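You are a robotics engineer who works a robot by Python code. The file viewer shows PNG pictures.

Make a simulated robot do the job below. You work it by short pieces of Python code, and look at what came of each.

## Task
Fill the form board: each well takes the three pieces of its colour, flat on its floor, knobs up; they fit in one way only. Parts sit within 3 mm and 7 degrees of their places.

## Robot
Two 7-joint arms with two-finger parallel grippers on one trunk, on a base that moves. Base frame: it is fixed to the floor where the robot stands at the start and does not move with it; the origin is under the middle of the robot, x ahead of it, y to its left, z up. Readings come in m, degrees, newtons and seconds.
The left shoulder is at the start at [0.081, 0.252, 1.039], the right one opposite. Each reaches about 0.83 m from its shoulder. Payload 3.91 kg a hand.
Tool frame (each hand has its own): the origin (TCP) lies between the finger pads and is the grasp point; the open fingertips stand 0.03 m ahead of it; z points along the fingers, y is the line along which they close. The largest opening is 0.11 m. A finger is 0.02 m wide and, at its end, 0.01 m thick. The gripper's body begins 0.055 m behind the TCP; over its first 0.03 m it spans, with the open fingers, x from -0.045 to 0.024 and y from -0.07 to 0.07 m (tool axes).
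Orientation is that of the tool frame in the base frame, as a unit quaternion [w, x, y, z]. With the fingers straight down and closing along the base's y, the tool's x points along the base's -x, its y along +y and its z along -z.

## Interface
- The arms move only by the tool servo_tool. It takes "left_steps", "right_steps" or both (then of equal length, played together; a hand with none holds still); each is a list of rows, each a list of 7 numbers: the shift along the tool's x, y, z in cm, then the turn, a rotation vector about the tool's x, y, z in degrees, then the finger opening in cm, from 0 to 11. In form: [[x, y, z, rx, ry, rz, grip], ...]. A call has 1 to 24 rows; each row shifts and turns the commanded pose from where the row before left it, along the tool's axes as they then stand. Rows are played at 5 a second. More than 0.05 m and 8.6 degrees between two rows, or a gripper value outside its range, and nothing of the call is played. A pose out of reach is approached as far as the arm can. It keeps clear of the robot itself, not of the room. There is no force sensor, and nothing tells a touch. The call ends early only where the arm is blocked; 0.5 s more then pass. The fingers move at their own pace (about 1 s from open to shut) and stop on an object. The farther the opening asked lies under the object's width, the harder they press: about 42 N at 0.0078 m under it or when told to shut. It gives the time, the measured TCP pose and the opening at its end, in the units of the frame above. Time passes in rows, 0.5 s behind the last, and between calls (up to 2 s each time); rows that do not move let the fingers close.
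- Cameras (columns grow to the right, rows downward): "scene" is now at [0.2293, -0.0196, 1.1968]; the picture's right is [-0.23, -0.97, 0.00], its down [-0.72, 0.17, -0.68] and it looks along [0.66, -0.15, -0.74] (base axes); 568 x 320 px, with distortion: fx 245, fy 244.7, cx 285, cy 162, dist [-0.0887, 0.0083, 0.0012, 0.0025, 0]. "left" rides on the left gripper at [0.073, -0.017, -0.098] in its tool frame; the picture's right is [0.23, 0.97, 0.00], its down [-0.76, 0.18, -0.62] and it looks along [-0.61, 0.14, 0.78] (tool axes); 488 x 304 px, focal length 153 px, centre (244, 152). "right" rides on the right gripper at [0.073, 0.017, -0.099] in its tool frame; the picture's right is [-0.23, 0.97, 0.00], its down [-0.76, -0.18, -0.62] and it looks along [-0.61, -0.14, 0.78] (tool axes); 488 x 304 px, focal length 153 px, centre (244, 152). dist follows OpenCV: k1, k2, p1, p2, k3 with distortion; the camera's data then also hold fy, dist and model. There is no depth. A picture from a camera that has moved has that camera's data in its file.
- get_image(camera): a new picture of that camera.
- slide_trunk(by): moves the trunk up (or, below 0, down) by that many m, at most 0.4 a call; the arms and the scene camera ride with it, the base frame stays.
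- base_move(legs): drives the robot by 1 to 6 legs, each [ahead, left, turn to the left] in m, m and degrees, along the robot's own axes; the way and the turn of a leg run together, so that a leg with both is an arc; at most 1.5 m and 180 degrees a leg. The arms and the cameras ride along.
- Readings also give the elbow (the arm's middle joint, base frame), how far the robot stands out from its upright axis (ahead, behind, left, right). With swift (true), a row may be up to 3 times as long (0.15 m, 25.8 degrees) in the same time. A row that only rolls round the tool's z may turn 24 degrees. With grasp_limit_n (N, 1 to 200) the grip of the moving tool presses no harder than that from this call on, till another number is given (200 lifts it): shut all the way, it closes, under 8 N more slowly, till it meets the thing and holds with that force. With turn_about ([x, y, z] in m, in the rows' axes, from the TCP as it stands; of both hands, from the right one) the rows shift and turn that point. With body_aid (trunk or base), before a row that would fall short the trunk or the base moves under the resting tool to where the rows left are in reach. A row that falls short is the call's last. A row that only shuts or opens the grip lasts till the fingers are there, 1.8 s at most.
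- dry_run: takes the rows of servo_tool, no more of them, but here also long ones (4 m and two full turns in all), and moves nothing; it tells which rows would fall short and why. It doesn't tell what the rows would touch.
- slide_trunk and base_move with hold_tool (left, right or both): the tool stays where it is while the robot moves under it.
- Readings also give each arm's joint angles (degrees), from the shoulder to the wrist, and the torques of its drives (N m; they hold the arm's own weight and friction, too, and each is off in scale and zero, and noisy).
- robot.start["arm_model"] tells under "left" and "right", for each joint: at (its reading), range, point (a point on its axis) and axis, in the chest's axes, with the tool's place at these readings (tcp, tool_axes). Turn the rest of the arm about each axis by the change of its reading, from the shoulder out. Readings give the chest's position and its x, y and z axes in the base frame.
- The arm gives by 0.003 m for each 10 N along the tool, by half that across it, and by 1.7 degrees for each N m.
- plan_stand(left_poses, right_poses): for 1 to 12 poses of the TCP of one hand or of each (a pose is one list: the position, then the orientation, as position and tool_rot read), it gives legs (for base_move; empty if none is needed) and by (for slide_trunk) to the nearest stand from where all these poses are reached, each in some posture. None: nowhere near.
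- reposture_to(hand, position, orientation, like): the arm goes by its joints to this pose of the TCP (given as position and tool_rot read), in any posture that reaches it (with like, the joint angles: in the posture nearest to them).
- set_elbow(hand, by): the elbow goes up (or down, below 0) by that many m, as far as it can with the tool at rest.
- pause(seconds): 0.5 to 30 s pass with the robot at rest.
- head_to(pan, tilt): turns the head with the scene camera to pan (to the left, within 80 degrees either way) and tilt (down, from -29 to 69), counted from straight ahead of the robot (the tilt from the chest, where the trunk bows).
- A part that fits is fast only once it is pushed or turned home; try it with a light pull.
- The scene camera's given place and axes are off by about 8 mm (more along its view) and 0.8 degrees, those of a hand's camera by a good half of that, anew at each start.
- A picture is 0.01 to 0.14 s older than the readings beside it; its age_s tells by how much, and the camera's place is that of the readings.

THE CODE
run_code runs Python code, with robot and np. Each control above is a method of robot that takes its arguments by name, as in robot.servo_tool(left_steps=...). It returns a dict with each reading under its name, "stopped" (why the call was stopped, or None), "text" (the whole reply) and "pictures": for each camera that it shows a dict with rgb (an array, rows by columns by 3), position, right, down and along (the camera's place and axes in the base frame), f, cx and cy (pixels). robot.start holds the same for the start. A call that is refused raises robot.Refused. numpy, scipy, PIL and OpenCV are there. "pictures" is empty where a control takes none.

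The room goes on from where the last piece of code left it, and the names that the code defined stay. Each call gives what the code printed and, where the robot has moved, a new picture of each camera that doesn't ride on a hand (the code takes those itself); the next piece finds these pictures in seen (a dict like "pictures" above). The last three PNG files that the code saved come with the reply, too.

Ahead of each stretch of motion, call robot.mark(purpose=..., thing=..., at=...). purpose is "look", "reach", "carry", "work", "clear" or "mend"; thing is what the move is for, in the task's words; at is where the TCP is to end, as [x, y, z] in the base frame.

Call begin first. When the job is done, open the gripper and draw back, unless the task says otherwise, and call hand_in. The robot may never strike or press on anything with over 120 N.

Request:
begin()

```text
The code runs in /workdir/runs/start0.
time_s: 0.0
left_position: [0.4871, 0.0378, 1.0881]
left_tool_rot: [0.0, 0.001, 1.0, 0.0]
left_width: 0.1099
left_joint angles: [139.7, 12.9, -69.3, 83.6, -75.7, 115.2, -103.2]
left_joint torques: [17.49, -0.68, 8.23, -1.84, 0.02, 0.15, -0.07]
left_elbow: [0.3973, 0.3041, 1.1404]
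right_position: [0.3183, -0.2909, 1.1292]
right_tool_rot: [0.001, -0.001, 1.0, 0.0]
right_width: 0.1097
right_joint angles: [37.1, 130.6, 34.5, 120.7, 143.7, -94.6, 45.0]
right_joint torques: [6.12, 6.88, 3.49, -5.72, -0.04, -0.01, 0.02]
right_elbow: [0.0928, -0.4933, 1.2695]
trunk travel left (down, up): [-0.3, 0.214]
robot x, y, heading: [-0.0025, 0.0016, -0.0]
stands out: [0.532, 0.316, 0.372, 0.574]
chest position: [0.0639, -0.0004, 1.0483]
chest axes: [[0.8328, 0.0, -0.5536], [0.0, 1.0, 0.0], [0.5536, 0.0, 0.8328]]
head pan, tilt: [-13.1, 47.4]
at 0 s; pictures: scene
```

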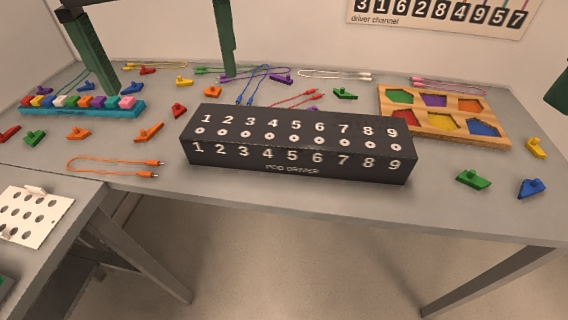

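```python
import cv2, os
from PIL import Image
print(robot.start.keys())
print({k:(v if k!='pictures' else None) for k,v in robot.start.items()})
p=robot.start['pictures']['scene']
print({k:v for k,v in p.items() if k!='rgb'})
def save(img,name,scale=1):
    im=Image.fromarray(img)
    if scale!=1: im=im.resize((int(im.width*scale),int(im.height*scale)),Image.BICUBIC)
    im.save(name)
save(p['rgb'],'s0.png',3)
for c in ['left','right']:
    r=robot.get_image(camera=c)
    print(r['text'])
    q=r['pictures'][c]
    print({k:v for k,v in q.items() if k!='rgb'})
    save(q['rgb'],c+'0.png',3)
```

```text
dict_keys(['stopped', 'text', 'time_s', 'left_position', 'left_tool_rot', 'left_width', 'left_joint angles', 'left_joint torques', 'left_elbow', 'right_position', 'right_tool_rot', 'right_width', 'right_joint angles', 'right_joint torques', 'right_elbow', 'trunk travel left (down, up)', 'robot x, y, heading', 'stands out', 'chest position', 'chest axes', 'head pan, tilt', 'pictures', 'arm_model'])
{'stopped': None, 'text': 'time_s: 0.0\nleft_position: [0.4871, 0.0378, 1.0881]\nleft_tool_rot: [0.0, 0.001, 1.0, 0.0]\nleft_width: 0.1099\nleft_joint angles: [139.7, 12.9, -69.3, 83.6, -75.7, 115.2, -103.2]\nleft_joint torques: [17.49, -0.68, 8.23, -1.84, 0.02, 0.15, -0.07]\nleft_elbow: [0.3973, 0.3041, 1.1404]\nright_position: [0.3183, -0.2909, 1.1292]\nright_tool_rot: [0.001, -0.001, 1.0, 0.0]\nright_width: 0.1097\nright_joint angles: [37.1, 130.6, 34.5, 120.7, 143.7, -94.6, 45.0]\nright_joint torques: [6.12, 6.88, 3.49, -5.72, -0.04, -0.01, 0.02]\nright_elbow: [0.0928, -0.4933, 1.2695]\ntrunk travel left (down, up): [-0.3, 0.214]\nrobot x, y, heading: [-0.0025, 0.0016, -0.0]\nstands out: [0.532, 0.316, 0.372, 0.574]\nchest position: [0.0639, -0.0004, 1.0483]\nchest axes: [[0.8328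, 0.0, -0.5536], [0.0, 1.0, 0.0], [0.5536, 0.0, 0.8328]]\nhead pan, tilt: [-13.1, 47.4]', 'time_s': 0.0, 'left_position': [0.4871, 0.0378, 1.0881], 'left_tool_rot': [0.0, 0.001, 1.0, 0.0], 'left_width': 0.1099, 'left_joint angles': [139.7, 12.9, -69.3, 83.6, -75.7, 115.2, -103.2], 'left_joint torques': [17.49, -0.68, 8.23, -1.84, 0.02, 0.15, -0.07], 'left_elbow': [0.3973, 0.3041, 1.1404], 'right_position': [0.3183, -0.2909, 1.1292], 'right_tool_rot': [0.001, -0.001, 1.0, 0.0], 'right_width': 0.1097, 'right_joint angles': [37.1, 130.6, 34.5, 120.7, 143.7, -94.6, 45.0], 'right_joint torques': [6.12, 6.88, 3.49, -5.72, -0.04, -0.01, 0.02], 'right_elbow': [0.0928, -0.4933, 1.2695], 'trunk travel left (down, up)': [-0.3, 0.214], 'robot x, y, heading': [-0.0025, 0.0016, -0.0], 'stands out': [0.532, 0.316, 0.372, 0.574], 'chest position': [0.0639, -0.0004, 1.0483], 'chest axes': [[0.8328, 0.0, -0.5536], [0.0, 1.0, 0.0], [0.5536, 0.0, 0.8328]], 'head pan, tilt': [-13.1, 47.4], 'pictures': None, 'arm_model': {'left': {'at': [139.67, 12.93, -69.29, 83.63, -75.68, 115.16, -103.19], 'range': [[-66.0, 170.0], [-23.0, 147.0], [-147.0, 147.0], [2.0, 144.0], [-164.0, 164.0], [-115.0, 115.0], [-172.0, 172.0]], 'point': [[0.02, 0.182, 0.0], [0.02, 0.252, 0.0], [0.083, 0.2743, 0.0742], [0.2259, 0.2991, 0.2589], [0.2389, 0.2222, 0.3258], [0.2257, 0.0381, 0.4237], [0.2562, 0.0381, 0.3779]], 'axis': [[0.0, -1.0, 0.0], [-0.7623, 0.0, 0.6472], [-0.6308, -0.2238, -0.743], [0.7643, -0.3447, -0.545], [0.0633, 0.8812, -0.4685], [0.8108, 0.2283, 0.5389], [-0.5536, 0.0, 0.8328]], 'slides': [False, False, False, False, False, False, False], 'tcp': [0.3309, 0.0381, 0.2655], 'tool_axes': [[-0.8328, -0.0001, -0.5536], [0.0, 1.0, 0.0], [0.5536, 0.0, -0.8328]]}, 'right': {'at': [37.1, 130.58, 34.5, 120.72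, 143.67, -94.61, 44.97], 'range': [[-66.0, 170.0], [-23.0, 147.0], [-147.0, 147.0], [2.0, 144.0], [-164.0, 164.0], [-115.0, 115.0], [-172.0, 172.0]], 'point': [[0.02, -0.182, 0.0], [0.02, -0.252, 0.0], [-0.0192, -0.3278, 0.0518], [-0.0987, -0.4937, 0.1979], [-0.0494, -0.4384, 0.2691], [0.064, -0.2912, 0.3646], [0.0944, -0.2912, 0.3188]], 'axis': [[0.0, -1.0, 0.0], [-0.7975, 0.0, -0.6033], [-0.3925, -0.7595, 0.5189], [-0.8293, 0.5362, 0.1575], [0.5425, 0.7047, 0.4573], [0.5886, -0.7073, 0.3916], [0.5539, 0.0, -0.8326]], 'slides': [False, False, False, False, False, False, False], 'tcp': [0.1692, -0.2912, 0.2064], 'tool_axes': [[-0.8326, -0.0002, -0.5539], [-0.0002, 1.0, -0.0002], [0.5539, 0.0, -0.8326]]}}}
{'position': array([ 0.2293, -0.0196,  1.1968]), 'right': array([-0.2267, -0.974 ,  0.    ]), 'down': array([-0.7172,  0.167 , -0.6766]), 'along': array([ 0.659 , -0.1534, -0.7363]), 'f': 245.0, 'cx': 285.0, 'cy': 162.0, 'fy': 244.7, 'dist': array([-0.0887,  0.0083,  0.0012,  0.0025,  0.    ]), 'model': 'radial', 'age_s': 0.093}
taken
{'position': array([0.4117, 0.021 , 1.1864]), 'right': array([-2.278e-01,  9.737e-01,  7.000e-04]), 'down': array([0.7617, 0.1777, 0.6231]), 'along': array([ 0.6066,  0.1424, -0.7822]), 'f': 152.8, 'cx': 244.0, 'cy': 152.0, 'age_s': 0.085}
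taken
{'position': array([ 0.2471, -0.2743,  1.2257]), 'right': array([2.285e-01, 9.736e-01, 6.000e-04]), 'down': array([ 0.7609, -0.179 ,  0.6236]), 'along': array([ 0.6072, -0.142 , -0.7817]), 'f': 152.8, 'cx': 244.0, 'cy': 152.0, 'age_s': 0.075}
at 0 s; pictures: s0.png, left0.png, right0.png
```

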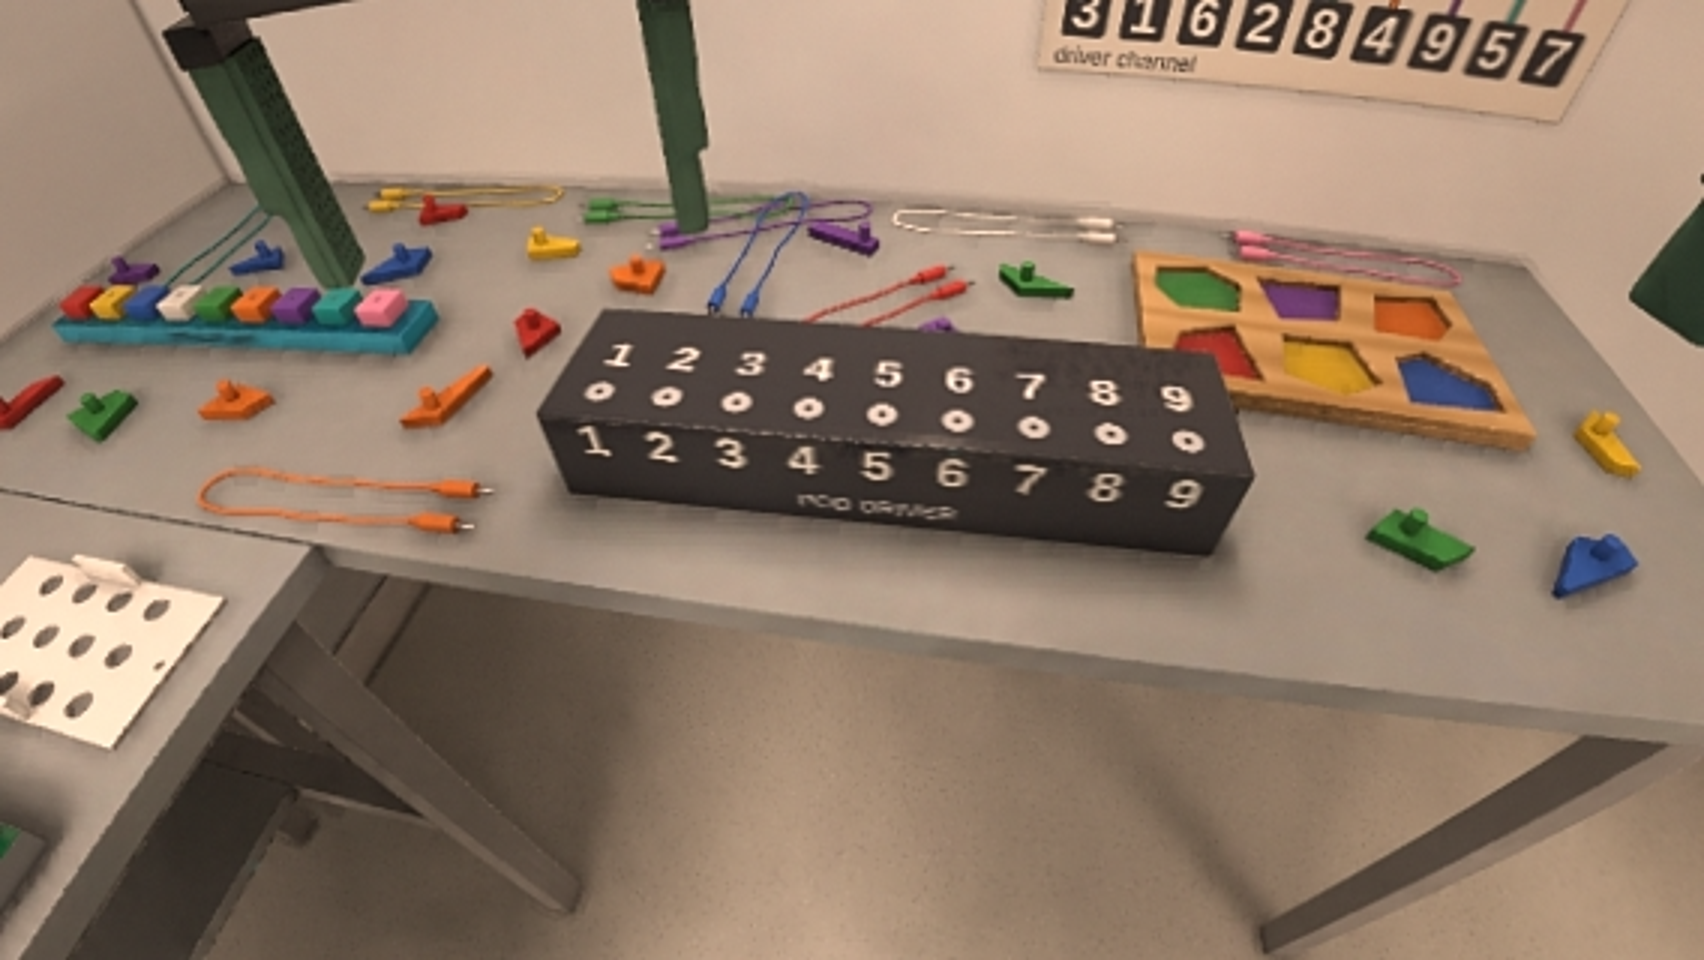

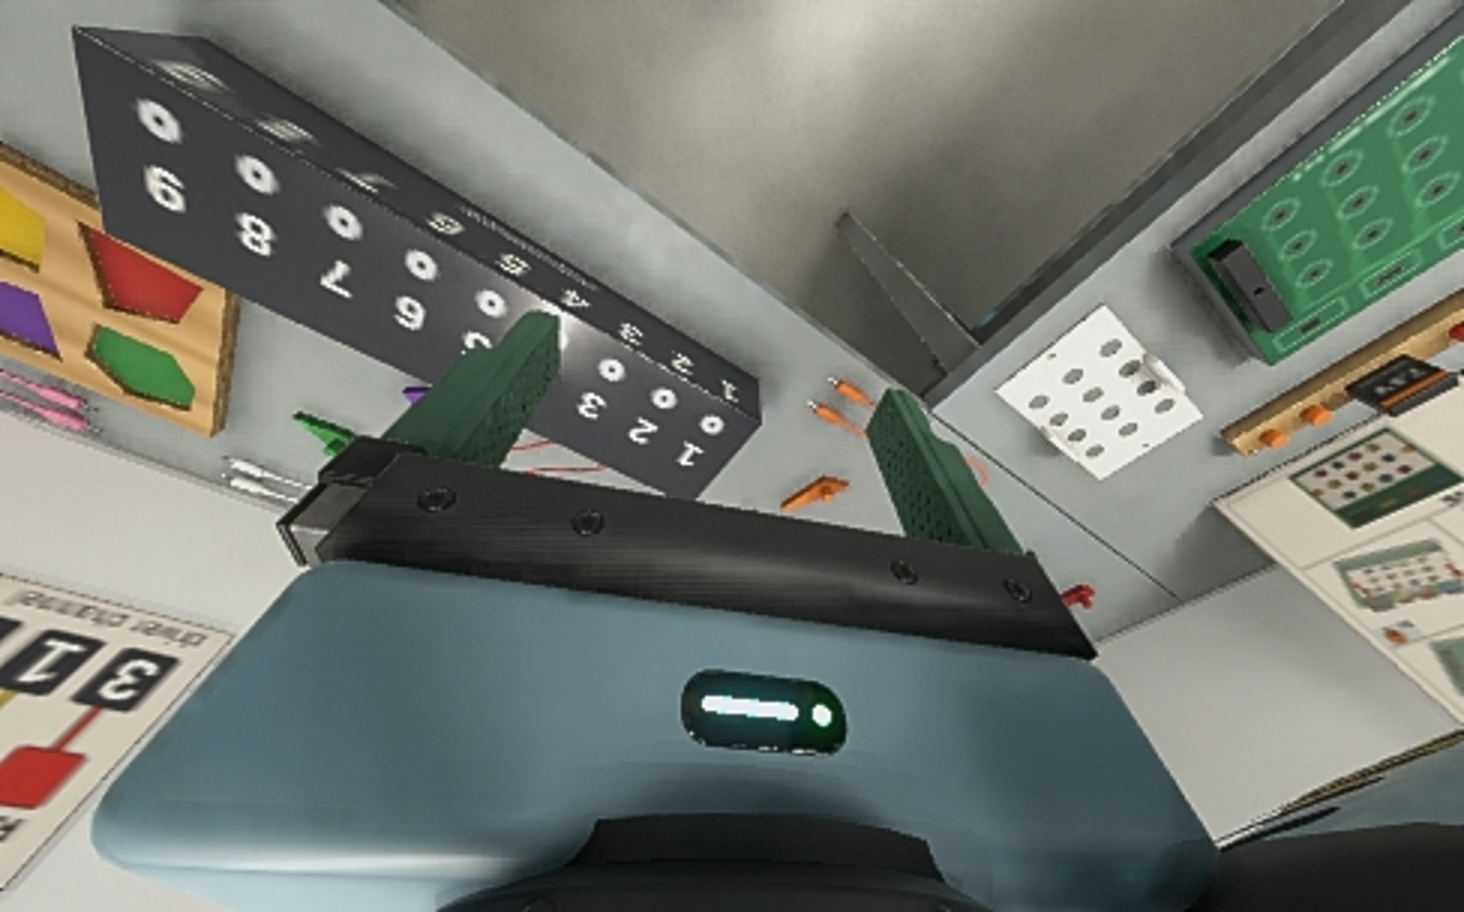

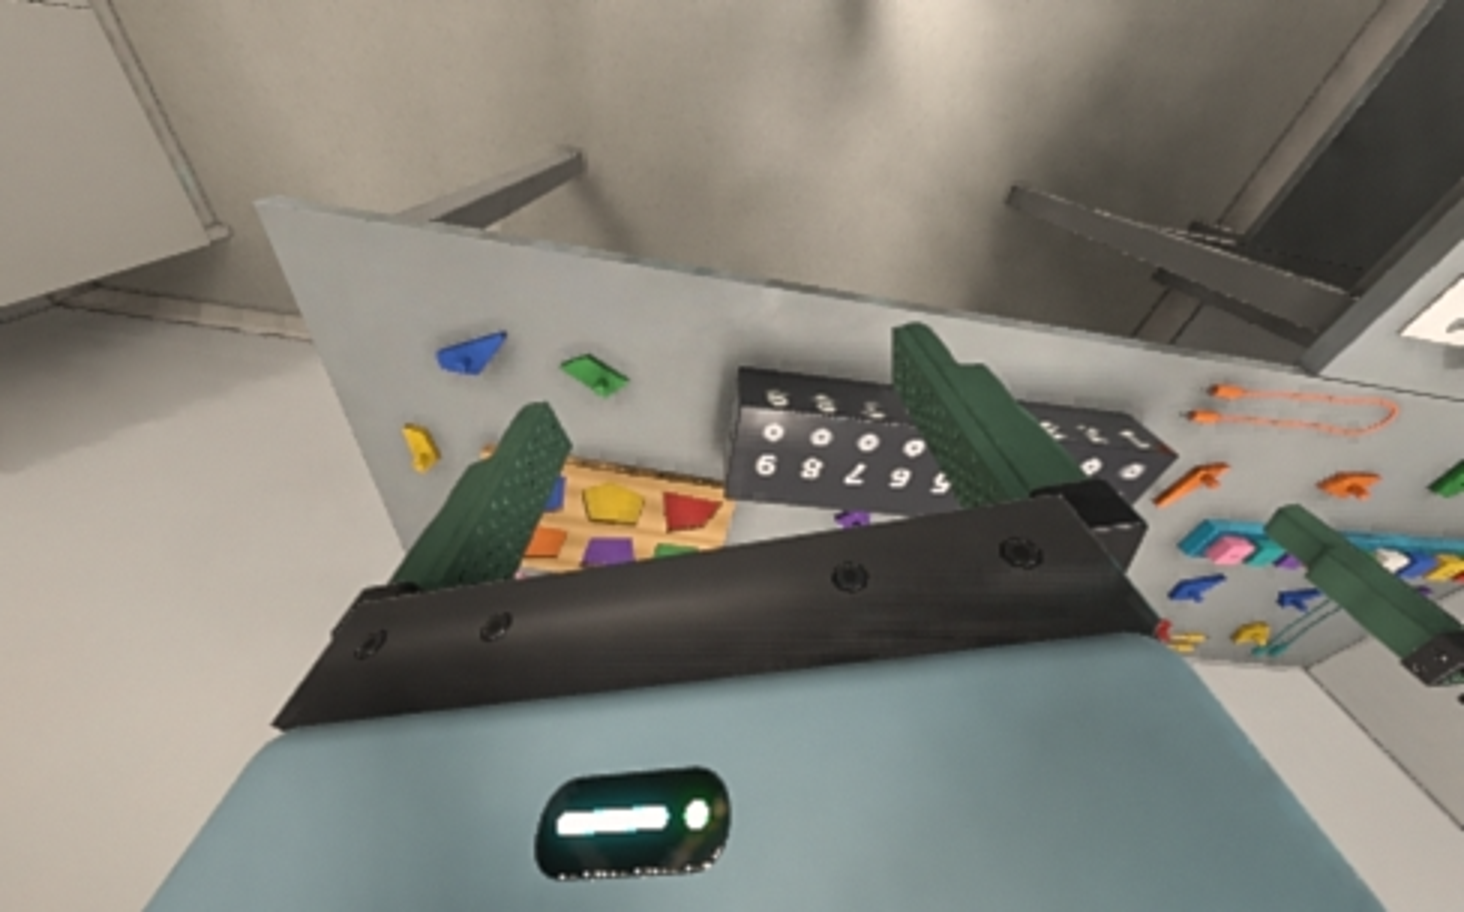

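```python
from scipy.spatial.transform import Rotation as Rot
from scipy.optimize import least_squares
PICS={}
PICS['s0']=robot.start['pictures']['scene']
PICS['l0']=robot.get_image(camera='left')['pictures']['left']
PICS['r0']=robot.get_image(camera='right')['pictures']['right']
def camR(p):
    R=np.array([p['right'],p['down'],p['along']],float).T
    u,s,vt=np.linalg.svd(R); return u@vt
def Kd(p):
    K=np.array([[p['f'],0,p['cx']],[0,p.get('fy',p['f']),p['cy']],[0,0,1.]])
    d=np.array(p.get('dist',np.zeros(5)),float)
    return K,d
def proj(p,X):
    X=np.asarray(X,float); sh=X.shape[:-1]
    Xc=(X.reshape(-1,3)-p['position'])@camR(p)
    K,d=Kd(p)
    z=np.maximum(Xc[:,2],1e-4)
    x=Xc[:,0]/z;y=Xc[:,1]/z
    r2=x*x+y*y
    if np.any(d):
        r2c=np.minimum(r2,3.0)
        k=1+d[0]*r2c+d[1]*r2c**2+d[4]*r2c**3
        x,y=x*k+2*d[2]*x*y+d[3]*(r2+2*x*x), y*k+d[2]*(r2+2*y*y)+2*d[3]*x*y
    return np.stack([K[0,0]*x+K[0,2],K[1,1]*y+K[1,2]],-1).reshape(sh+(2,))
def ray(p,uv):
    uv=np.asarray(uv,float).reshape(-1,1,2)
    K,d=Kd(p)
    n=cv2.undistortPointsIter(uv,K,d,None,None,(cv2.TERM_CRITERIA_COUNT|cv2.TERM_CRITERIA_EPS,50,1e-9)).reshape(-1,2)
    v=np.c_[n,np.ones(len(n))]@camR(p).T
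    return v/np.linalg.norm(v,axis=1,keepdims=True)
def onz(p,uv,z):
    v=ray(p,uv); t=(z-p['position'][2])/v[:,2]
    return p['position']+v*t[:,None]
def tri(obs):
    A=np.zeros((3,3));b=np.zeros(3)
    for p,uv in obs:
        v=ray(p,uv)[0];M=np.eye(3)-np.outer(v,v);A+=M;b+=M@p['position']
    X=np.linalg.solve(A,b)
    return X,[np.round(proj(p,X)-uv,1) for p,uv in obs]
s,l,r=PICS['s0'],PICS['l0'],PICS['r0']
T=lambda a,b:np.array([a,b])/3-1/3
print('jack9',tri([(s,T(1187,441)),(l,T(158,120)),(r,T(773,432))]))
print('jack8',tri([(s,T(1110,434)),(l,T(256,173)),(r,T(821,437))]))
print('jack1',tri([(s,T(600,391)),(l,T(711,424)),(r,T(1131,471))]))
print('blue tip',tri([(s,T(1557,595)),(r,T(505,333))]))
print('table corner',tri([(s,T(320,545)),(l,T(928,408)),(r,T(1305,372))]))
print('plug',tri([(s,T(470,525)),(l,T(830,380)),(r,T(1208,390))]))
print('board corner FL',tri([(s,T(1133,252)),(l,T(213,436))]))
def ortho(p,z,x0,x1,y0,y1,res=0.001,interp=cv2.INTER_CUBIC):
    # picture: up=+x, left=+y
    xs=np.arange(x1,x0,-res);ys=np.arange(y1,y0,-res)
    X,Y=np.meshgrid(xs,ys,indexing='ij')
    uv=proj(p,np.stack([X,Y,np.full_like(X,z)],-1)).astype(np.float32)
    return cv2.remap(p['rgb'],uv[...,0],uv[...,1],interp)
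```

```text
jack9 (array([ 0.49936209, -0.29308403,  0.87541419]), [array([-1.8,  3.8]), array([-6.3,  1.3]), array([0.6, 0.1])])
jack8 (array([ 0.51587201, -0.24924052,  0.87522598]), [array([-1. ,  3.9]), array([-4.6,  2. ]), array([0.8, 0.1])])
jack1 (array([0.6312483 , 0.05507313, 0.87501429]), [array([4.6, 3.4]), array([0.5, 2.7]), array([2.7, 0.2])])
blue tip (array([ 0.36605659, -0.5156746 ,  0.82842988]), [array([-0.4, -0.6]), array([-0.2, -0.4])])
table corner (array([0.62194608, 0.28412837, 0.78236711]), [array([6. , 3.1]), array([1.1, 2.1]), array([3.6, 0.2])])
plug (array([0.60273298, 0.16482047, 0.80242334]), [array([4.8, 1.4]), array([1.4, 1.8]), array([ 2. , -0.4])])
board corner FL (array([ 0.77362835, -0.407162  ,  0.84105678]), [array([-2.5,  2.8]), array([-4.7,  1.4])])
at 0 s; pictures: none, as the robot has not moved
```

```python
def grid(img,x0,x1,y0,y1,res,step=0.1,col=(255,255,255)):
    img=img.copy()
    for x in np.arange(np.ceil(x0/step)*step,x1,step):
        i=int(round((x1-x)/res)); cv2.line(img,(0,i),(img.shape[1],i),col,1); cv2.putText(img,'%.2f'%x,(2,i-2),0,0.45,(255,255,0),1)
    for y in np.arange(np.ceil(y0/step)*step,y1,step):
        j=int(round((y1-y)/res)); cv2.line(img,(j,0),(j,img.shape[0]),col,1); cv2.putText(img,'%.2f'%y,(j+2,12),0,0.45,(255,255,0),1)
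    return img
b=(0.1,1.35,-0.9,0.8)
save(grid(ortho(s,0.805,*b,0.00125),*b,0.00125),'o0.png')
save(grid(ortho(r,0.805,*b,0.00125),*b,0.00125),'o1.png')
```

```text
at 0 s; pictures: o0.png, o1.png
```

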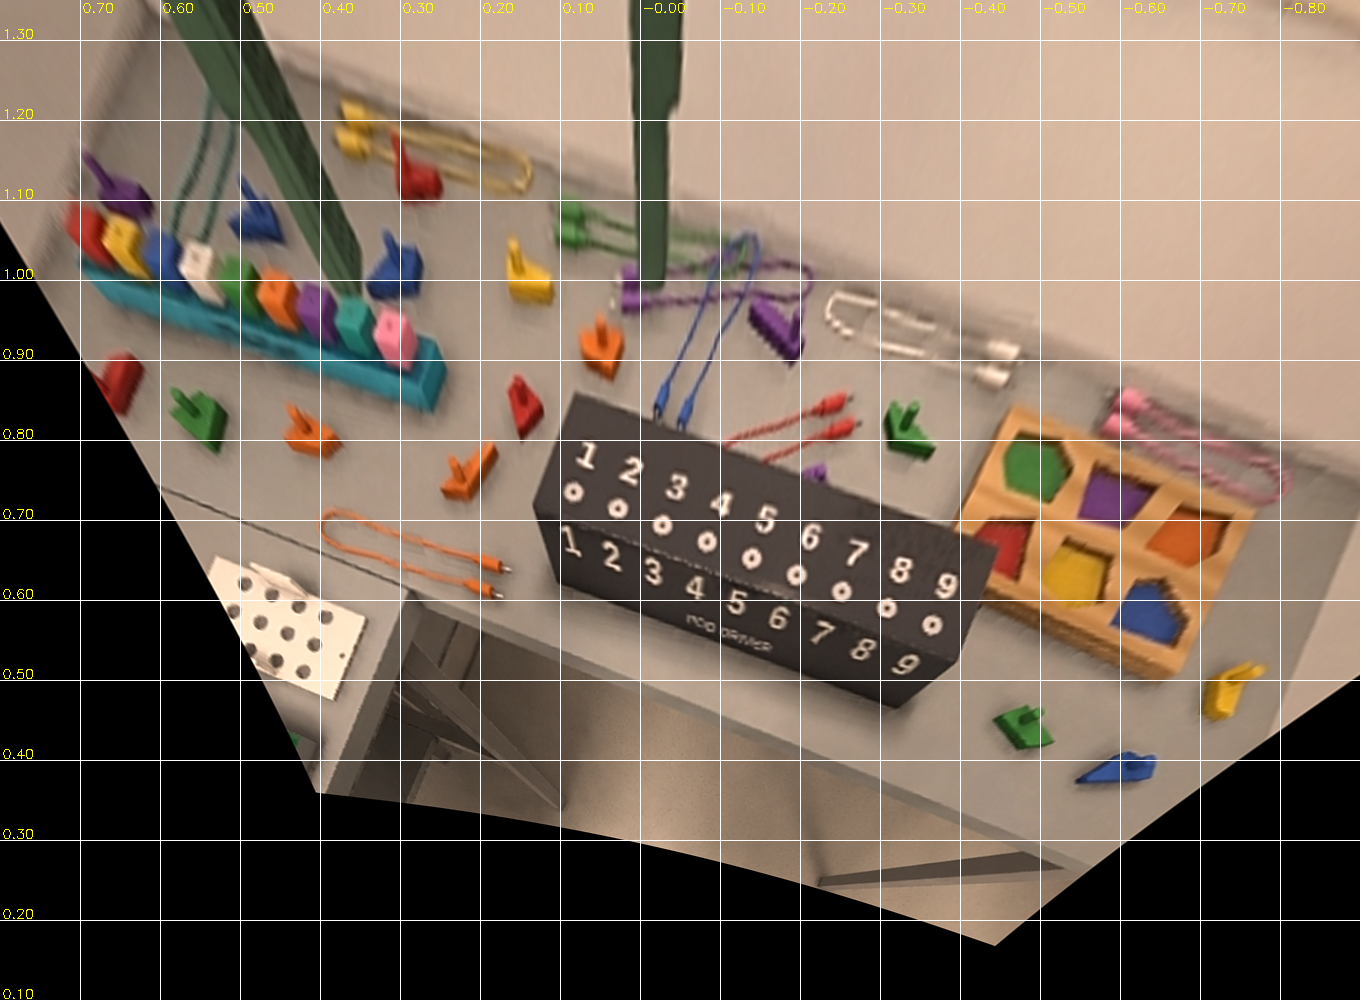

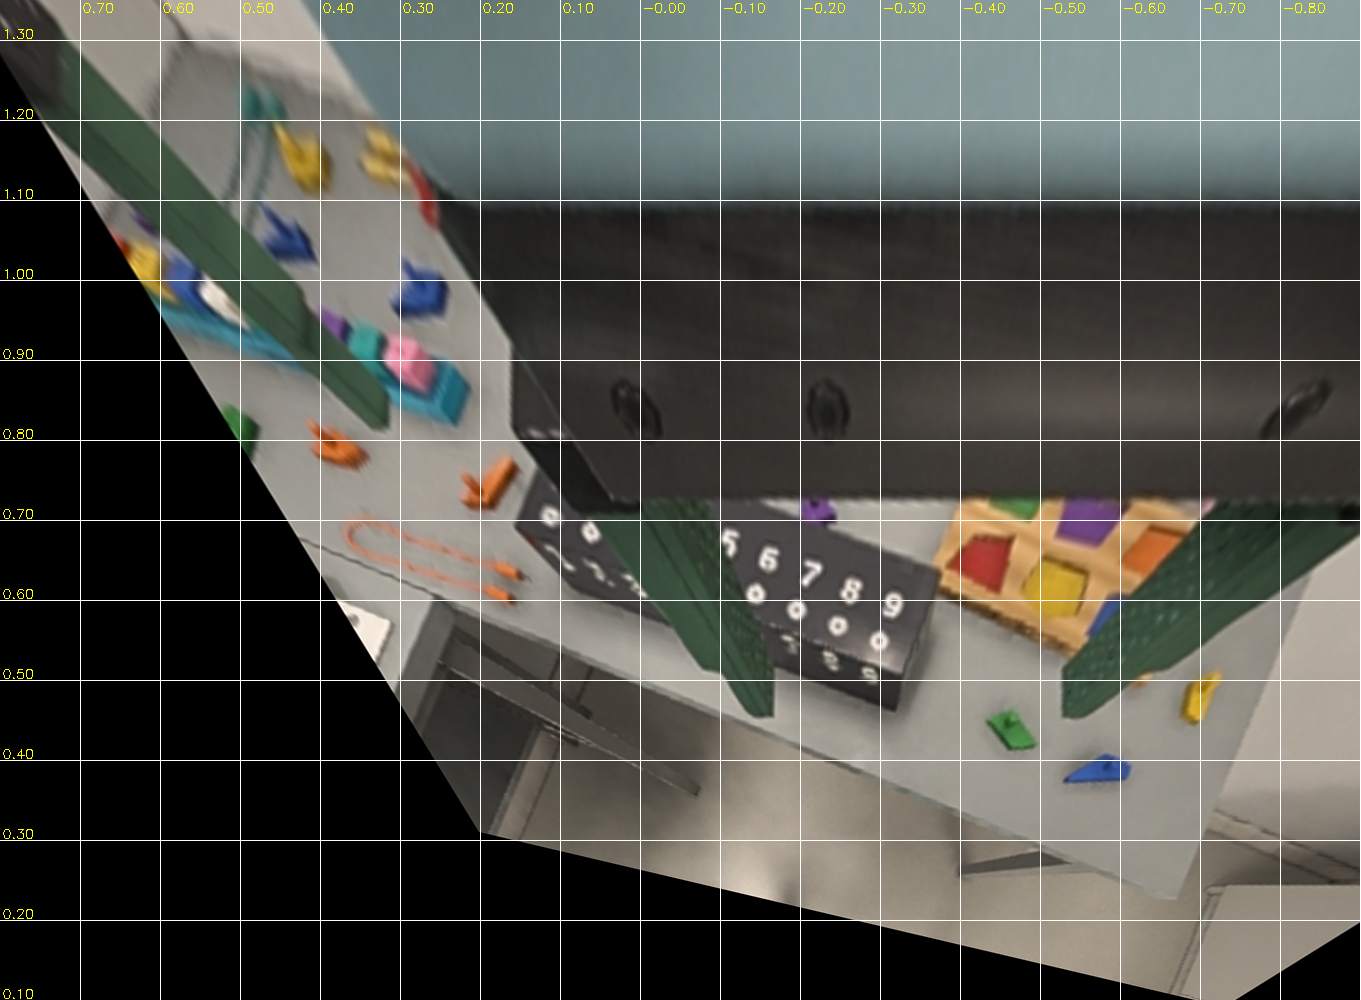

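```python
robot.mark(purpose="look",thing="pieces at the left of the table",at=[0.4871,0.0378,1.0881])
r_=robot.head_to(pan=38,tilt=47)
print(r_['text'])
PICS['s1']=r_['pictures']['scene'] if r_['pictures'] else robot.get_image(camera='scene')['pictures']['scene']
save(PICS['s1']['rgb'],'s1.png',3)
print({k:v for k,v in PICS['s1'].items() if k!='rgb'})
for nm,P in dict(purple=(1.05,0.60),yellow=(1.11,0.41),red=(0.84,0.62),red2=(1.07,0.27)).items():
    for yaw in [0,45]:
        q=(Rot.from_euler('z',yaw,degrees=True)*Rot.from_quat([0,1,0,0])).as_quat()
        try:
            a=robot.plan_stand(left_poses=[[P[0],P[1],0.865,q[3],q[0],q[1],q[2]]])
            print(nm,yaw,a['text'])
        except Exception as e: print(nm,e)
```

```text
time_s: 1.6
left_position: [0.4871, 0.0378, 1.0881]
left_tool_rot: [0.0, 0.001, 1.0, 0.0]
left_width: 0.1099
left_joint angles: [139.7, 12.9, -69.3, 83.6, -75.7, 115.2, -103.2]
left_joint torques: [17.33, -0.63, 8.35, -1.47, 0.01, 0.16, -0.1]
left_elbow: [0.3973, 0.3041, 1.1404]
right_position: [0.3183, -0.2909, 1.1292]
right_tool_rot: [0.001, -0.001, 1.0, 0.0]
right_width: 0.1097
right_joint angles: [37.1, 130.6, 34.5, 120.7, 143.7, -94.6, 45.0]
right_joint torques: [6.18, 6.92, 3.46, -5.58, -0.04, 0.02, 0.0]
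right_elbow: [0.0928, -0.4933, 1.2695]
trunk travel left (down, up): [-0.3, 0.214]
robot x, y, heading: [-0.0025, 0.0016, -0.0]
stands out: [0.532, 0.316, 0.372, 0.574]
chest position: [0.0639, -0.0004, 1.0483]
chest axes: [[0.8328, 0.0, -0.5536], [0.0, 1.0, 0.0], [0.5536, 0.0, 0.8328]]
head pan, tilt: [38.0, 46.9]
{'position': array([0.2136, 0.0536, 1.1975]), 'right': array([ 0.6162, -0.7876,  0.    ]), 'down': array([-0.5752, -0.45  , -0.6831]), 'along': array([ 0.538 ,  0.4209, -0.7303]), 'f': 245.0, 'cx': 285.0, 'cy': 162.0, 'fy': 244.7, 'dist': array([-0.0887,  0.0083,  0.0012,  0.0025,  0.    ]), 'model': 'radial', 'age_s': 0.08}
purple 0 legs: [[0.375, 0.075, 0.0], [0.0, 0.0, -30.0]]
by: 0.0
purple 45 legs: [[0.375, 0.075, 0.0], [0.0, 0.0, -30.0]]
by: 0.0
yellow 0 legs: [[0.45, 0.0, 0.0], [0.0, 0.0, -30.0]]
by: 0.1
yellow 45 legs: [[0.45, 0.0, 0.0], [0.0, 0.0, -30.0]]
by: 0.1
red 0 legs: [[0.3, 0.15, 0.0]]
by: 0.0
red 45 legs: [[0.3, 0.15, 0.0]]
by: 0.0
red2 0 legs: [[0.375, 0.0, 0.0], [0.0, 0.0, -30.0]]
by: 0.0
red2 45 legs: [[0.375, 0.0, 0.0], [0.0, 0.0, -30.0]]
by: 0.0
at 2 s; pictures: scene, s1.png
```

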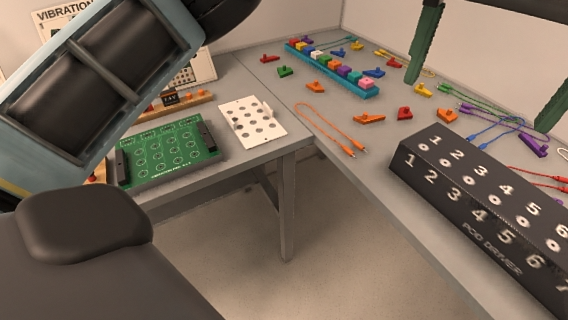

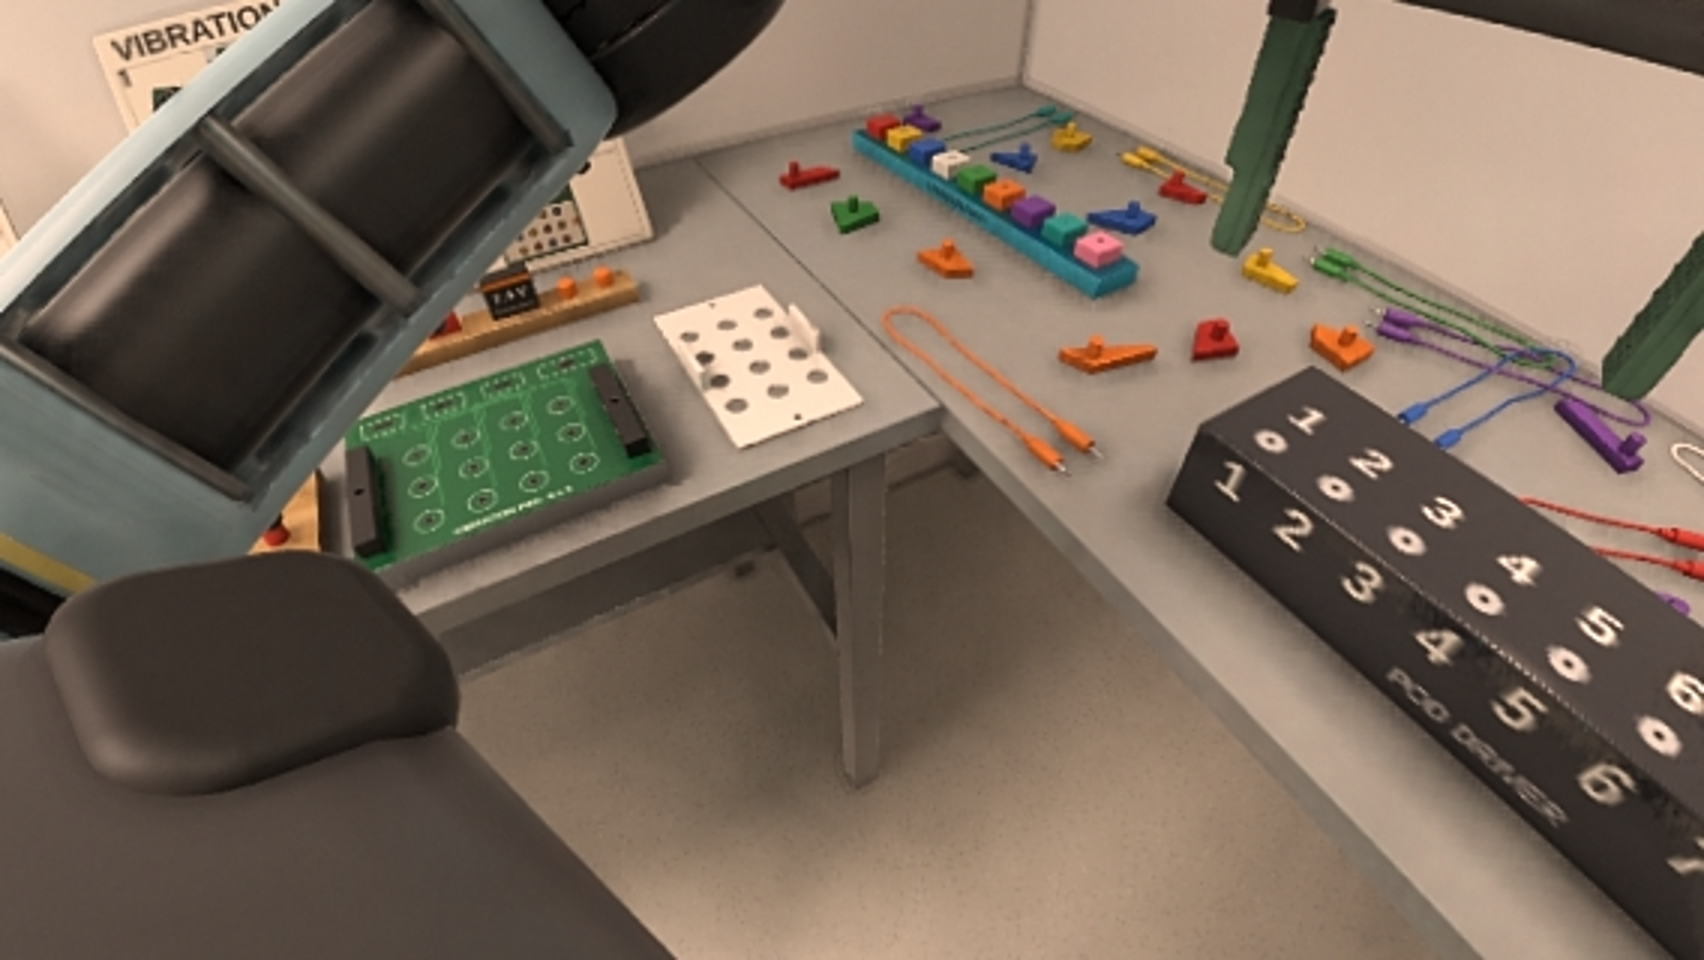

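```python
robot.mark(purpose="look",thing="floor in front of the base",at=[0.4871,0.0378,1.0881])
r_=robot.head_to(pan=-22,tilt=69)
PICS['s2']=r_['pictures']['scene'] if r_['pictures'] else robot.get_image(camera='scene')['pictures']['scene']
save(PICS['s2']['rgb'],'s2.png',3)
print({k:v for k,v in PICS['s2'].items() if k!='rgb'})
print('leg left',onz(PICS['s1'],T(860,785),0),'leg right',onz(PICS['s0'],T(1265,950),0), onz(PICS['s0'],T(570,910),0))
```

```text
{'position': array([ 0.2006, -0.0223,  1.1692]), 'right': array([-0.3732, -0.9277,  0.    ]), 'down': array([-0.8647,  0.3479, -0.3624]), 'along': array([ 0.3362, -0.1353, -0.932 ]), 'f': 245.0, 'cx': 285.0, 'cy': 162.0, 'fy': 244.7, 'dist': array([-0.0887,  0.0083,  0.0012,  0.0025,  0.    ]), 'model': 'radial', 'age_s': 0.078}
leg left [[0.57416137 0.32803859 0.        ]] leg right [[ 0.27371596 -0.63957854  0.        ]] [[0.5632877  0.34187108 0.        ]]
at 3 s; pictures: scene, s2.png
```

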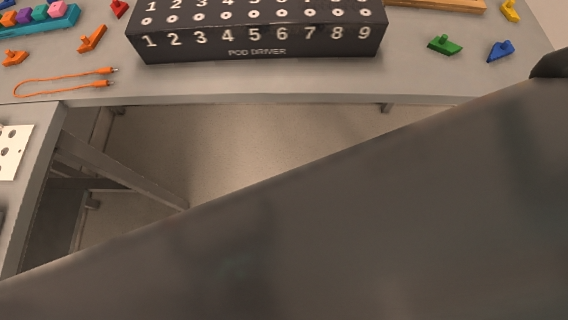

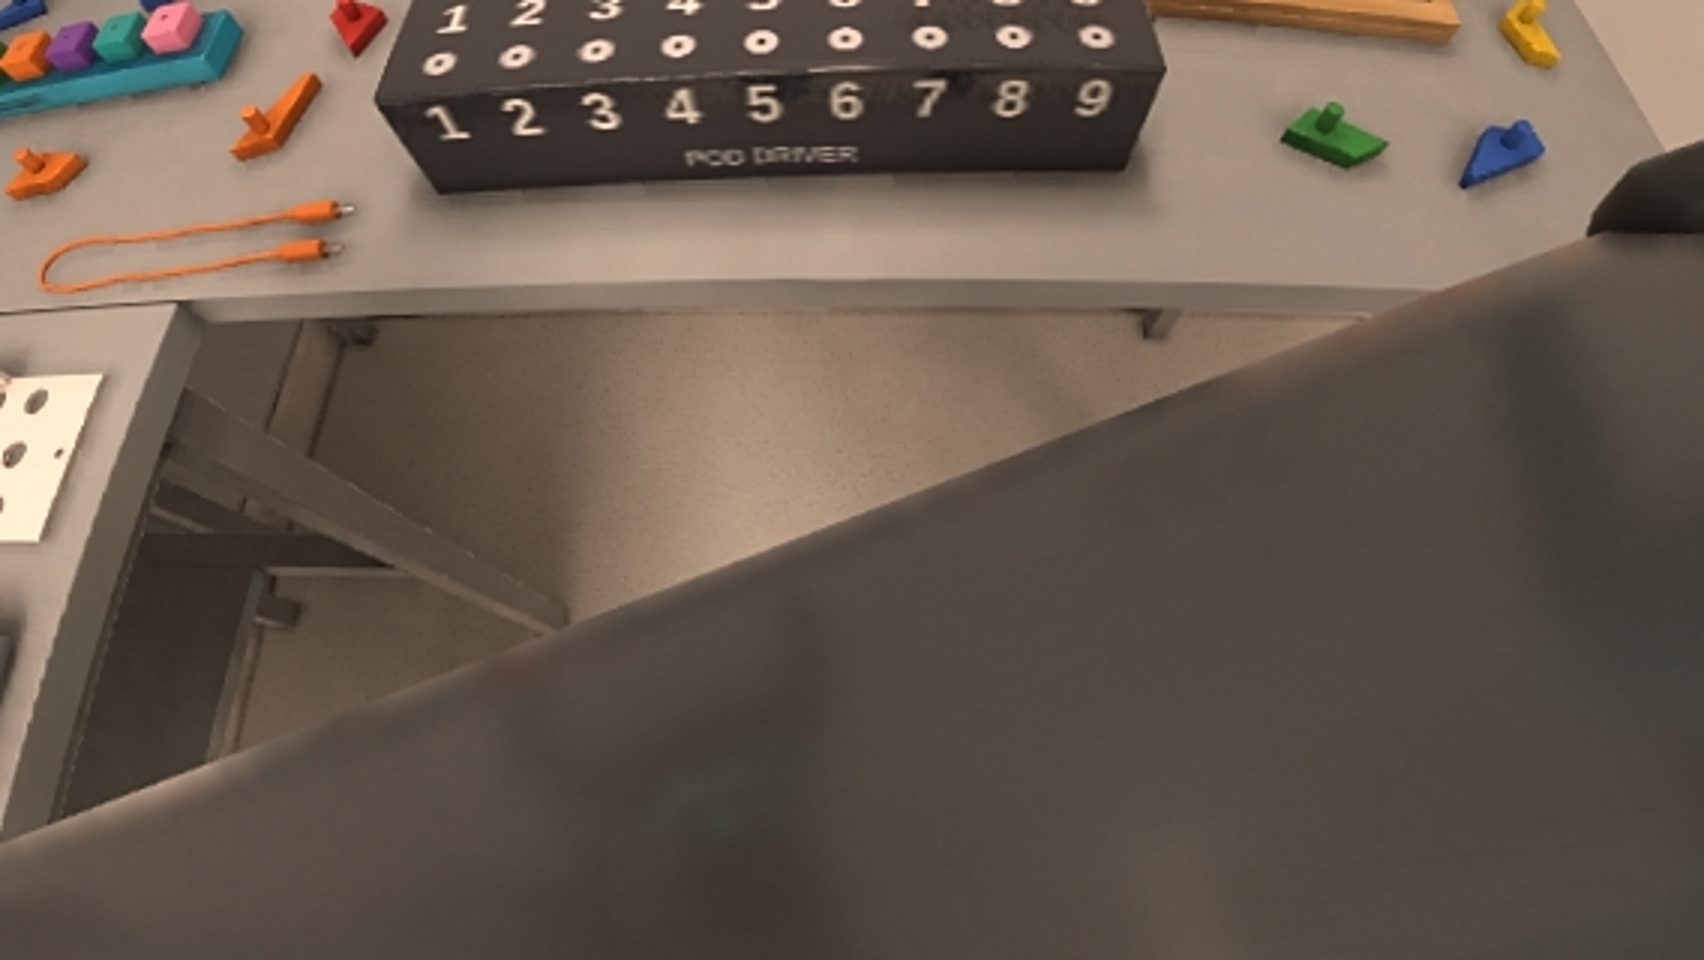

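```python
AM=robot.start['arm_model']
def fk_chest(hand,q,full=False):
    m=AM[hand]; dq=np.radians(np.array(q)-np.array(m['at']))
    R=np.eye(3);t=np.zeros(3);pts=[];axs=[]
    for i in range(7):
        a=np.array(m['axis'][i]);a=a/np.linalg.norm(a);p=np.array(m['point'][i])
        pts.append(R@p+t);axs.append(R@a)
        Ri=Rot.from_rotvec(a*dq[i]).as_matrix()
        t=R@(p-Ri@p)+t;R=R@Ri
    P=R@np.array(m['tcp'])+t;Rt=R@np.array(m['tool_axes']).T
    return (P,Rt,np.array(pts),np.array(axs)) if full else (P,Rt)
def chest(st): return np.array(st['chest position']),np.array(st['chest axes']).T
st=robot.start
for h in ['left','right']:
    P,Rt,pts,axs=fk_chest(h,st[h+'_joint angles'],True);c,Rc=chest(st)
    print(h,Rc@P+c,np.round(Rc@Rt,2),np.round(pts@Rc.T+c,3),np.round(axs@Rc.T,2),sep='\n')
    print(np.linalg.norm(pts[3]-pts[1]),np.linalg.norm(pts[5]-pts[3]),np.linalg.norm(P-pts[5]))
def qdown(yaw):
    q=(Rot.from_euler('z',yaw,degrees=True)*Rot.from_quat([0,1,0,0])).as_quat();return [q[3],q[0],q[1],q[2]]
wells=[(0.74,-0.48),(0.70,-0.56),(0.66,-0.66),(0.65,-0.43),(0.61,-0.52),(0.56,-0.61)]
for yaw in [-22,60,-100]:
    print('R',yaw,robot.plan_stand(right_poses=[[x,y,0.88]+qdown(yaw) for x,y in wells])['text'])
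    print('L',yaw,robot.plan_stand(left_poses=[[x,y,0.88]+qdown(yaw) for x,y in wells])['text'])
for P in [(1.05,-0.1),(1.15,0.2),(1.2,0.5),(1.1,0.65),(1.3,0.0),(1.5,0)]:
    print(P,robot.plan_stand(left_poses=[[P[0],P[1],0.88]+qdown(0)])['text'])
```

```text
left
[0.48647143 0.03767521 1.08638229]
[[-1.  0.  0.]
 [-0.  1.  0.]
 [-0.  0. -1.]]
[[0.081 0.182 1.037]
 [0.081 0.252 1.037]
 [0.174 0.274 1.064]
 [0.395 0.299 1.139]
 [0.443 0.222 1.188]
 [0.486 0.038 1.276]
 [0.486 0.038 1.221]]
[[ 0.   -1.    0.  ]
 [-0.28  0.    0.96]
 [-0.94 -0.22 -0.27]
 [ 0.34 -0.34 -0.88]
 [-0.21  0.88 -0.43]
 [ 0.97  0.23  0.  ]
 [-0.   -0.    1.  ]]
0.33412936150398104 0.3086747157654735 0.1899849467721062
right
[ 0.31909346 -0.29149754  1.12661974]
[[-1.  0.  0.]
 [ 0.  1.  0.]
 [-0.  0. -1.]]
[[ 0.081 -0.182  1.037]
 [ 0.081 -0.252  1.037]
 [ 0.077 -0.328  1.102]
 [ 0.091 -0.494  1.268]
 [ 0.172 -0.439  1.3  ]
 [ 0.319 -0.292  1.317]
 [ 0.319 -0.292  1.262]]
[[ 0.   -1.    0.  ]
 [-1.    0.   -0.06]
 [-0.04 -0.76  0.65]
 [-0.6   0.54  0.59]
 [ 0.71  0.7   0.08]
 [ 0.71 -0.71 -0.  ]
 [ 0.    0.   -1.  ]]
0.3341750888381718 0.3086526004789472 0.18998494677210698
R -22 legs: [[0.15, -0.15, 0.0]]
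by: 0.0
L -22 legs: [[0.15, -0.3, 0.0], [0.0, 0.0, -60.0]]
by: 0.0
R 60 legs: [[0.15, -0.15, 0.0]]
by: 0.0
L 60 legs: [[0.15, -0.3, 0.0], [0.0, 0.0, -60.0]]
by: 0.0
R -100 legs: [[0.15, -0.15, 0.0]]
by: 0.0
L -100 legs: [[0.15, -0.3, 0.0], [0.0, 0.0, -60.0]]
by: 0.0
(1.05, -0.1) legs: [[0.375, -0.075, 0.0], [0.0, 0.0, -30.0]]
by: 0.0
(1.15, 0.2) legs: [[0.45, 0.0, 0.0], [0.0, 0.0, -30.0]]
by: 0.1
(1.2, 0.5) legs: None
by: None
(1.1, 0.65) legs: None
by: None
(1.3, 0.0) legs: None
by: None
(1.5, 0) legs: None
by: None
at 3 s; pictures: scene
```

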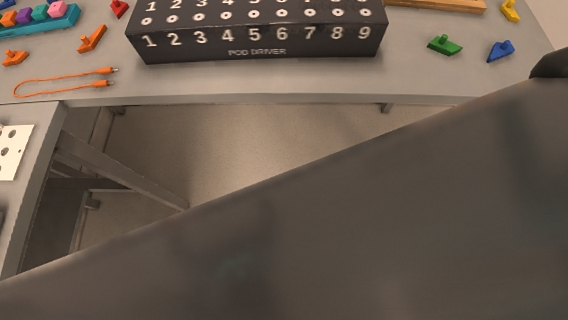

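```python
def ik(hand,P,Rt,q0,c,Rc,iters=60,wq=None):
    Pc=Rc.T@(np.array(P)-c);Rtc=Rc.T@Rt
    q=np.array(q0,float);rg=np.array(AM[hand]['range'])
    for it in range(iters):
        p,R,pts,axs=fk_chest(hand,q,True)
        e=np.r_[Pc-p,0.2*Rot.from_matrix(Rtc@R.T).as_rotvec()]
        if np.linalg.norm(e)<2e-4: break
        J=np.vstack([np.cross(axs,p-pts).T,0.2*axs.T])
        w=np.ones(7)
        for k in range(2):
            Jw=J*w
            dq=w*(Jw.T@np.linalg.solve(Jw@Jw.T+1e-4*np.eye(6),e))
            qn=q+np.degrees(dq); bad=(qn<rg[:,0])|(qn>rg[:,1])
            if not bad.any(): break
            w[bad]=0.02
        dq=np.degrees(dq); dq*=min(1,15/np.abs(dq).max())
        q=np.clip(q+dq,rg[:,0],rg[:,1])
    return q,np.linalg.norm(e)
def Rdown(yaw,tilt=0): return (Rot.from_euler('z',yaw,degrees=True)*Rot.from_quat([0,1,0,0])*Rot.from_euler('y',tilt,degrees=True)).as_matrix()
c0,Rc0=chest(robot.start)
for h,Ps in [('right',[(0.35,-0.3),(0.45,-0.25),(0.55,-0.25),(0.6,-0.1),(0.6,0.1),(0.45,-0.5)]),('left',[(0.55,0.25),(0.55,-0.1),(0.5,0.6),(0.4,0.4)])]:
    for P in Ps:
        q=np.array(robot.start[h+'_joint angles']);P0=np.array(robot.start[h+'_position'])
        for t in np.linspace(0,1,15):
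            q,e=ik(h,P0+(np.array([*P,0.87])-P0)*t,Rdown(0),q,c0,Rc0)
        pts=fk_chest(h,q,True)[2]@Rc0.T+c0
        print(h,P,np.round(q),round(e,4),np.round(pts[3],2))
print(robot.dry_run(right_steps=[[-20,0,25,0,0,0,5]])['text'])
print(robot.dry_run(right_steps=[[-20,0,25,0,0,0,5],[0,0,0,0,0,90,5],[0,0,0,0,0,40,5],[0,0,0,0,0,40,5]])['text'])
print(robot.dry_run(right_steps=[[-20,0,25,0,0,0,5],[0,0,0,0,0,-90,5],[0,0,0,0,0,-40,5],[0,0,0,0,0,-40,5],[0,0,0,0,0,-40,5],[0,0,0,0,0,-40,5]])['text'])
```

```text
right (0.35, -0.3) [ 10. 127.  18. 140. 105. -58.  59.] 0.0 [ 0.19 -0.51  1.21]
right (0.45, -0.25) [ -5. 145.  28. 121. 118. -52.  53.] 0.0 [ 0.28 -0.43  1.24]
right (0.55, -0.25) [-21. 146.  41.  97. 119. -63.  43.] 0.0 [ 0.33 -0.42  1.19]
right (0.6, -0.1) [-58. 147.  96.  85.  88. -91.  63.] 0.0894 [ 0.38 -0.41  1.03]
right (0.6, 0.1) [-46. 147.  78.  91.  95. -67.  86.] 0.2611 [ 0.37 -0.41  1.08]
right (0.45, -0.5) [  9. 110.  14. 103. 105. -75.  18.] 0.0 [ 0.16 -0.56  1.13]
left (0.55, 0.25) [ 117.   45.  -77.   97.  -94.   99. -129.] 0.0 [0.34 0.47 1.02]
left (0.55, -0.1) [ 123.   -9.  -84.   59.  -93.   95. -113.] 0.0 [0.4  0.17 1.04]
left (0.5, 0.6) [ 136.   77. -101.   80.  -90.   90. -172.] 0.0221 [0.19 0.57 1.05]
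left (0.4, 0.4) [ 110.   83.  -71.  124.  -88.   95. -139.] 0.0 [0.15 0.58 1.03]
every row is in reach
right hand would fall short: row 4 (row 4: joint 2, 7 at its end (1 is at the shoulder); short by 0.002 m and 32.0 degrees; another posture of the arm reaches the last pose; with body_aid the robot looks for a place from which the rows are in reach)
right hand would fall short: row 6 (row 6: joint 7 at its end (1 is at the shoulder); short by 0.001 m and 28.0 degrees; another posture of the arm reaches the last pose; with body_aid the robot looks for a place from which the rows are in reach)
at 3 s; pictures: scene
```

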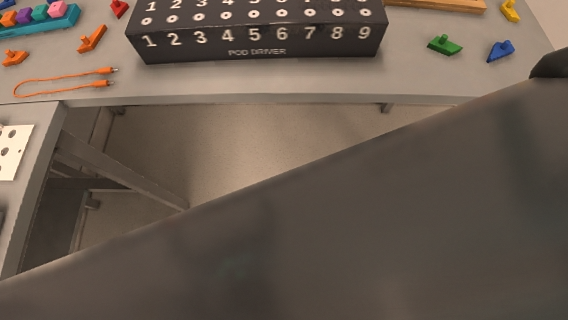

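```python
LOG=[]
ST=dict(r_)
def upd(r):
    global ST
    for k,v in r.items():
        if k not in('pictures','text'): ST[k]=v
    if r.get('stopped'): print('STOPPED:',r['stopped'])
    return r
META={}
def snap(cam,name):
    r=robot.get_image(camera=cam);p=r['pictures'][cam];PICS[name]=p
    META[name]=dict(cam=cam,st={k:v for k,v in ST.items() if k not in('pictures','text','arm_model')})
    return p
for n,cn in [('s0','scene'),('l0','left'),('r0','right'),('s1','scene'),('s2','scene')]:
    META[n]=dict(cam=cn,st={k:v for k,v in robot.start.items() if k not in('pictures','text','arm_model')})
robot.mark(purpose="look",thing="form board",at=[0.39,-0.53,1.129])
upd(robot.head_to(pan=-25,tilt=52))
robot.mark(purpose="reach",thing="pieces beside the form board",at=[0.39,-0.53,1.129])
r_=upd(robot.base_move(legs=[[0.20,-0.145,-22]]))
print(r_['text'])
for c,n in [('scene','s3'),('left','l1'),('right','r1')]:
    save(snap(c,n)['rgb'],n+'.png',3)
```

```text
time_s: 6.5
left_position: [0.6323, -0.3226, 1.0877]
left_tool_rot: [0.001, 0.188, 0.982, 0.0]
left_width: 0.1099
left_joint angles: [139.7, 12.9, -69.3, 83.6, -75.7, 115.2, -103.2]
left_joint torques: [16.58, -0.71, 8.61, -1.25, -0.09, 0.01, -0.04]
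left_elbow: [0.6457, -0.0458, 1.1402]
right_position: [0.3564, -0.5664, 1.1284]
right_tool_rot: [0.001, 0.189, 0.982, -0.001]
right_width: 0.1097
right_joint angles: [37.1, 130.6, 34.5, 120.7, 143.7, -94.6, 45.0]
right_joint torques: [6.31, 7.05, 3.37, -5.4, -0.17, 0.04, 0.04]
right_elbow: [0.0668, -0.6706, 1.2703]
trunk travel left (down, up): [-0.3, 0.214]
robot x, y, heading: [0.1682, -0.1792, -21.8]
stands out: [0.531, 0.316, 0.373, 0.573]
chest position: [0.2276, -0.2005, 1.0498]
chest axes: [[0.7738, -0.309, -0.553], [0.3704, 0.9289, -0.0007], [0.5138, -0.2043, 0.8332]]
head pan, tilt: [-25.1, 52.0]
at 6 s; pictures: scene, s3.png, l1.png, r1.png
```

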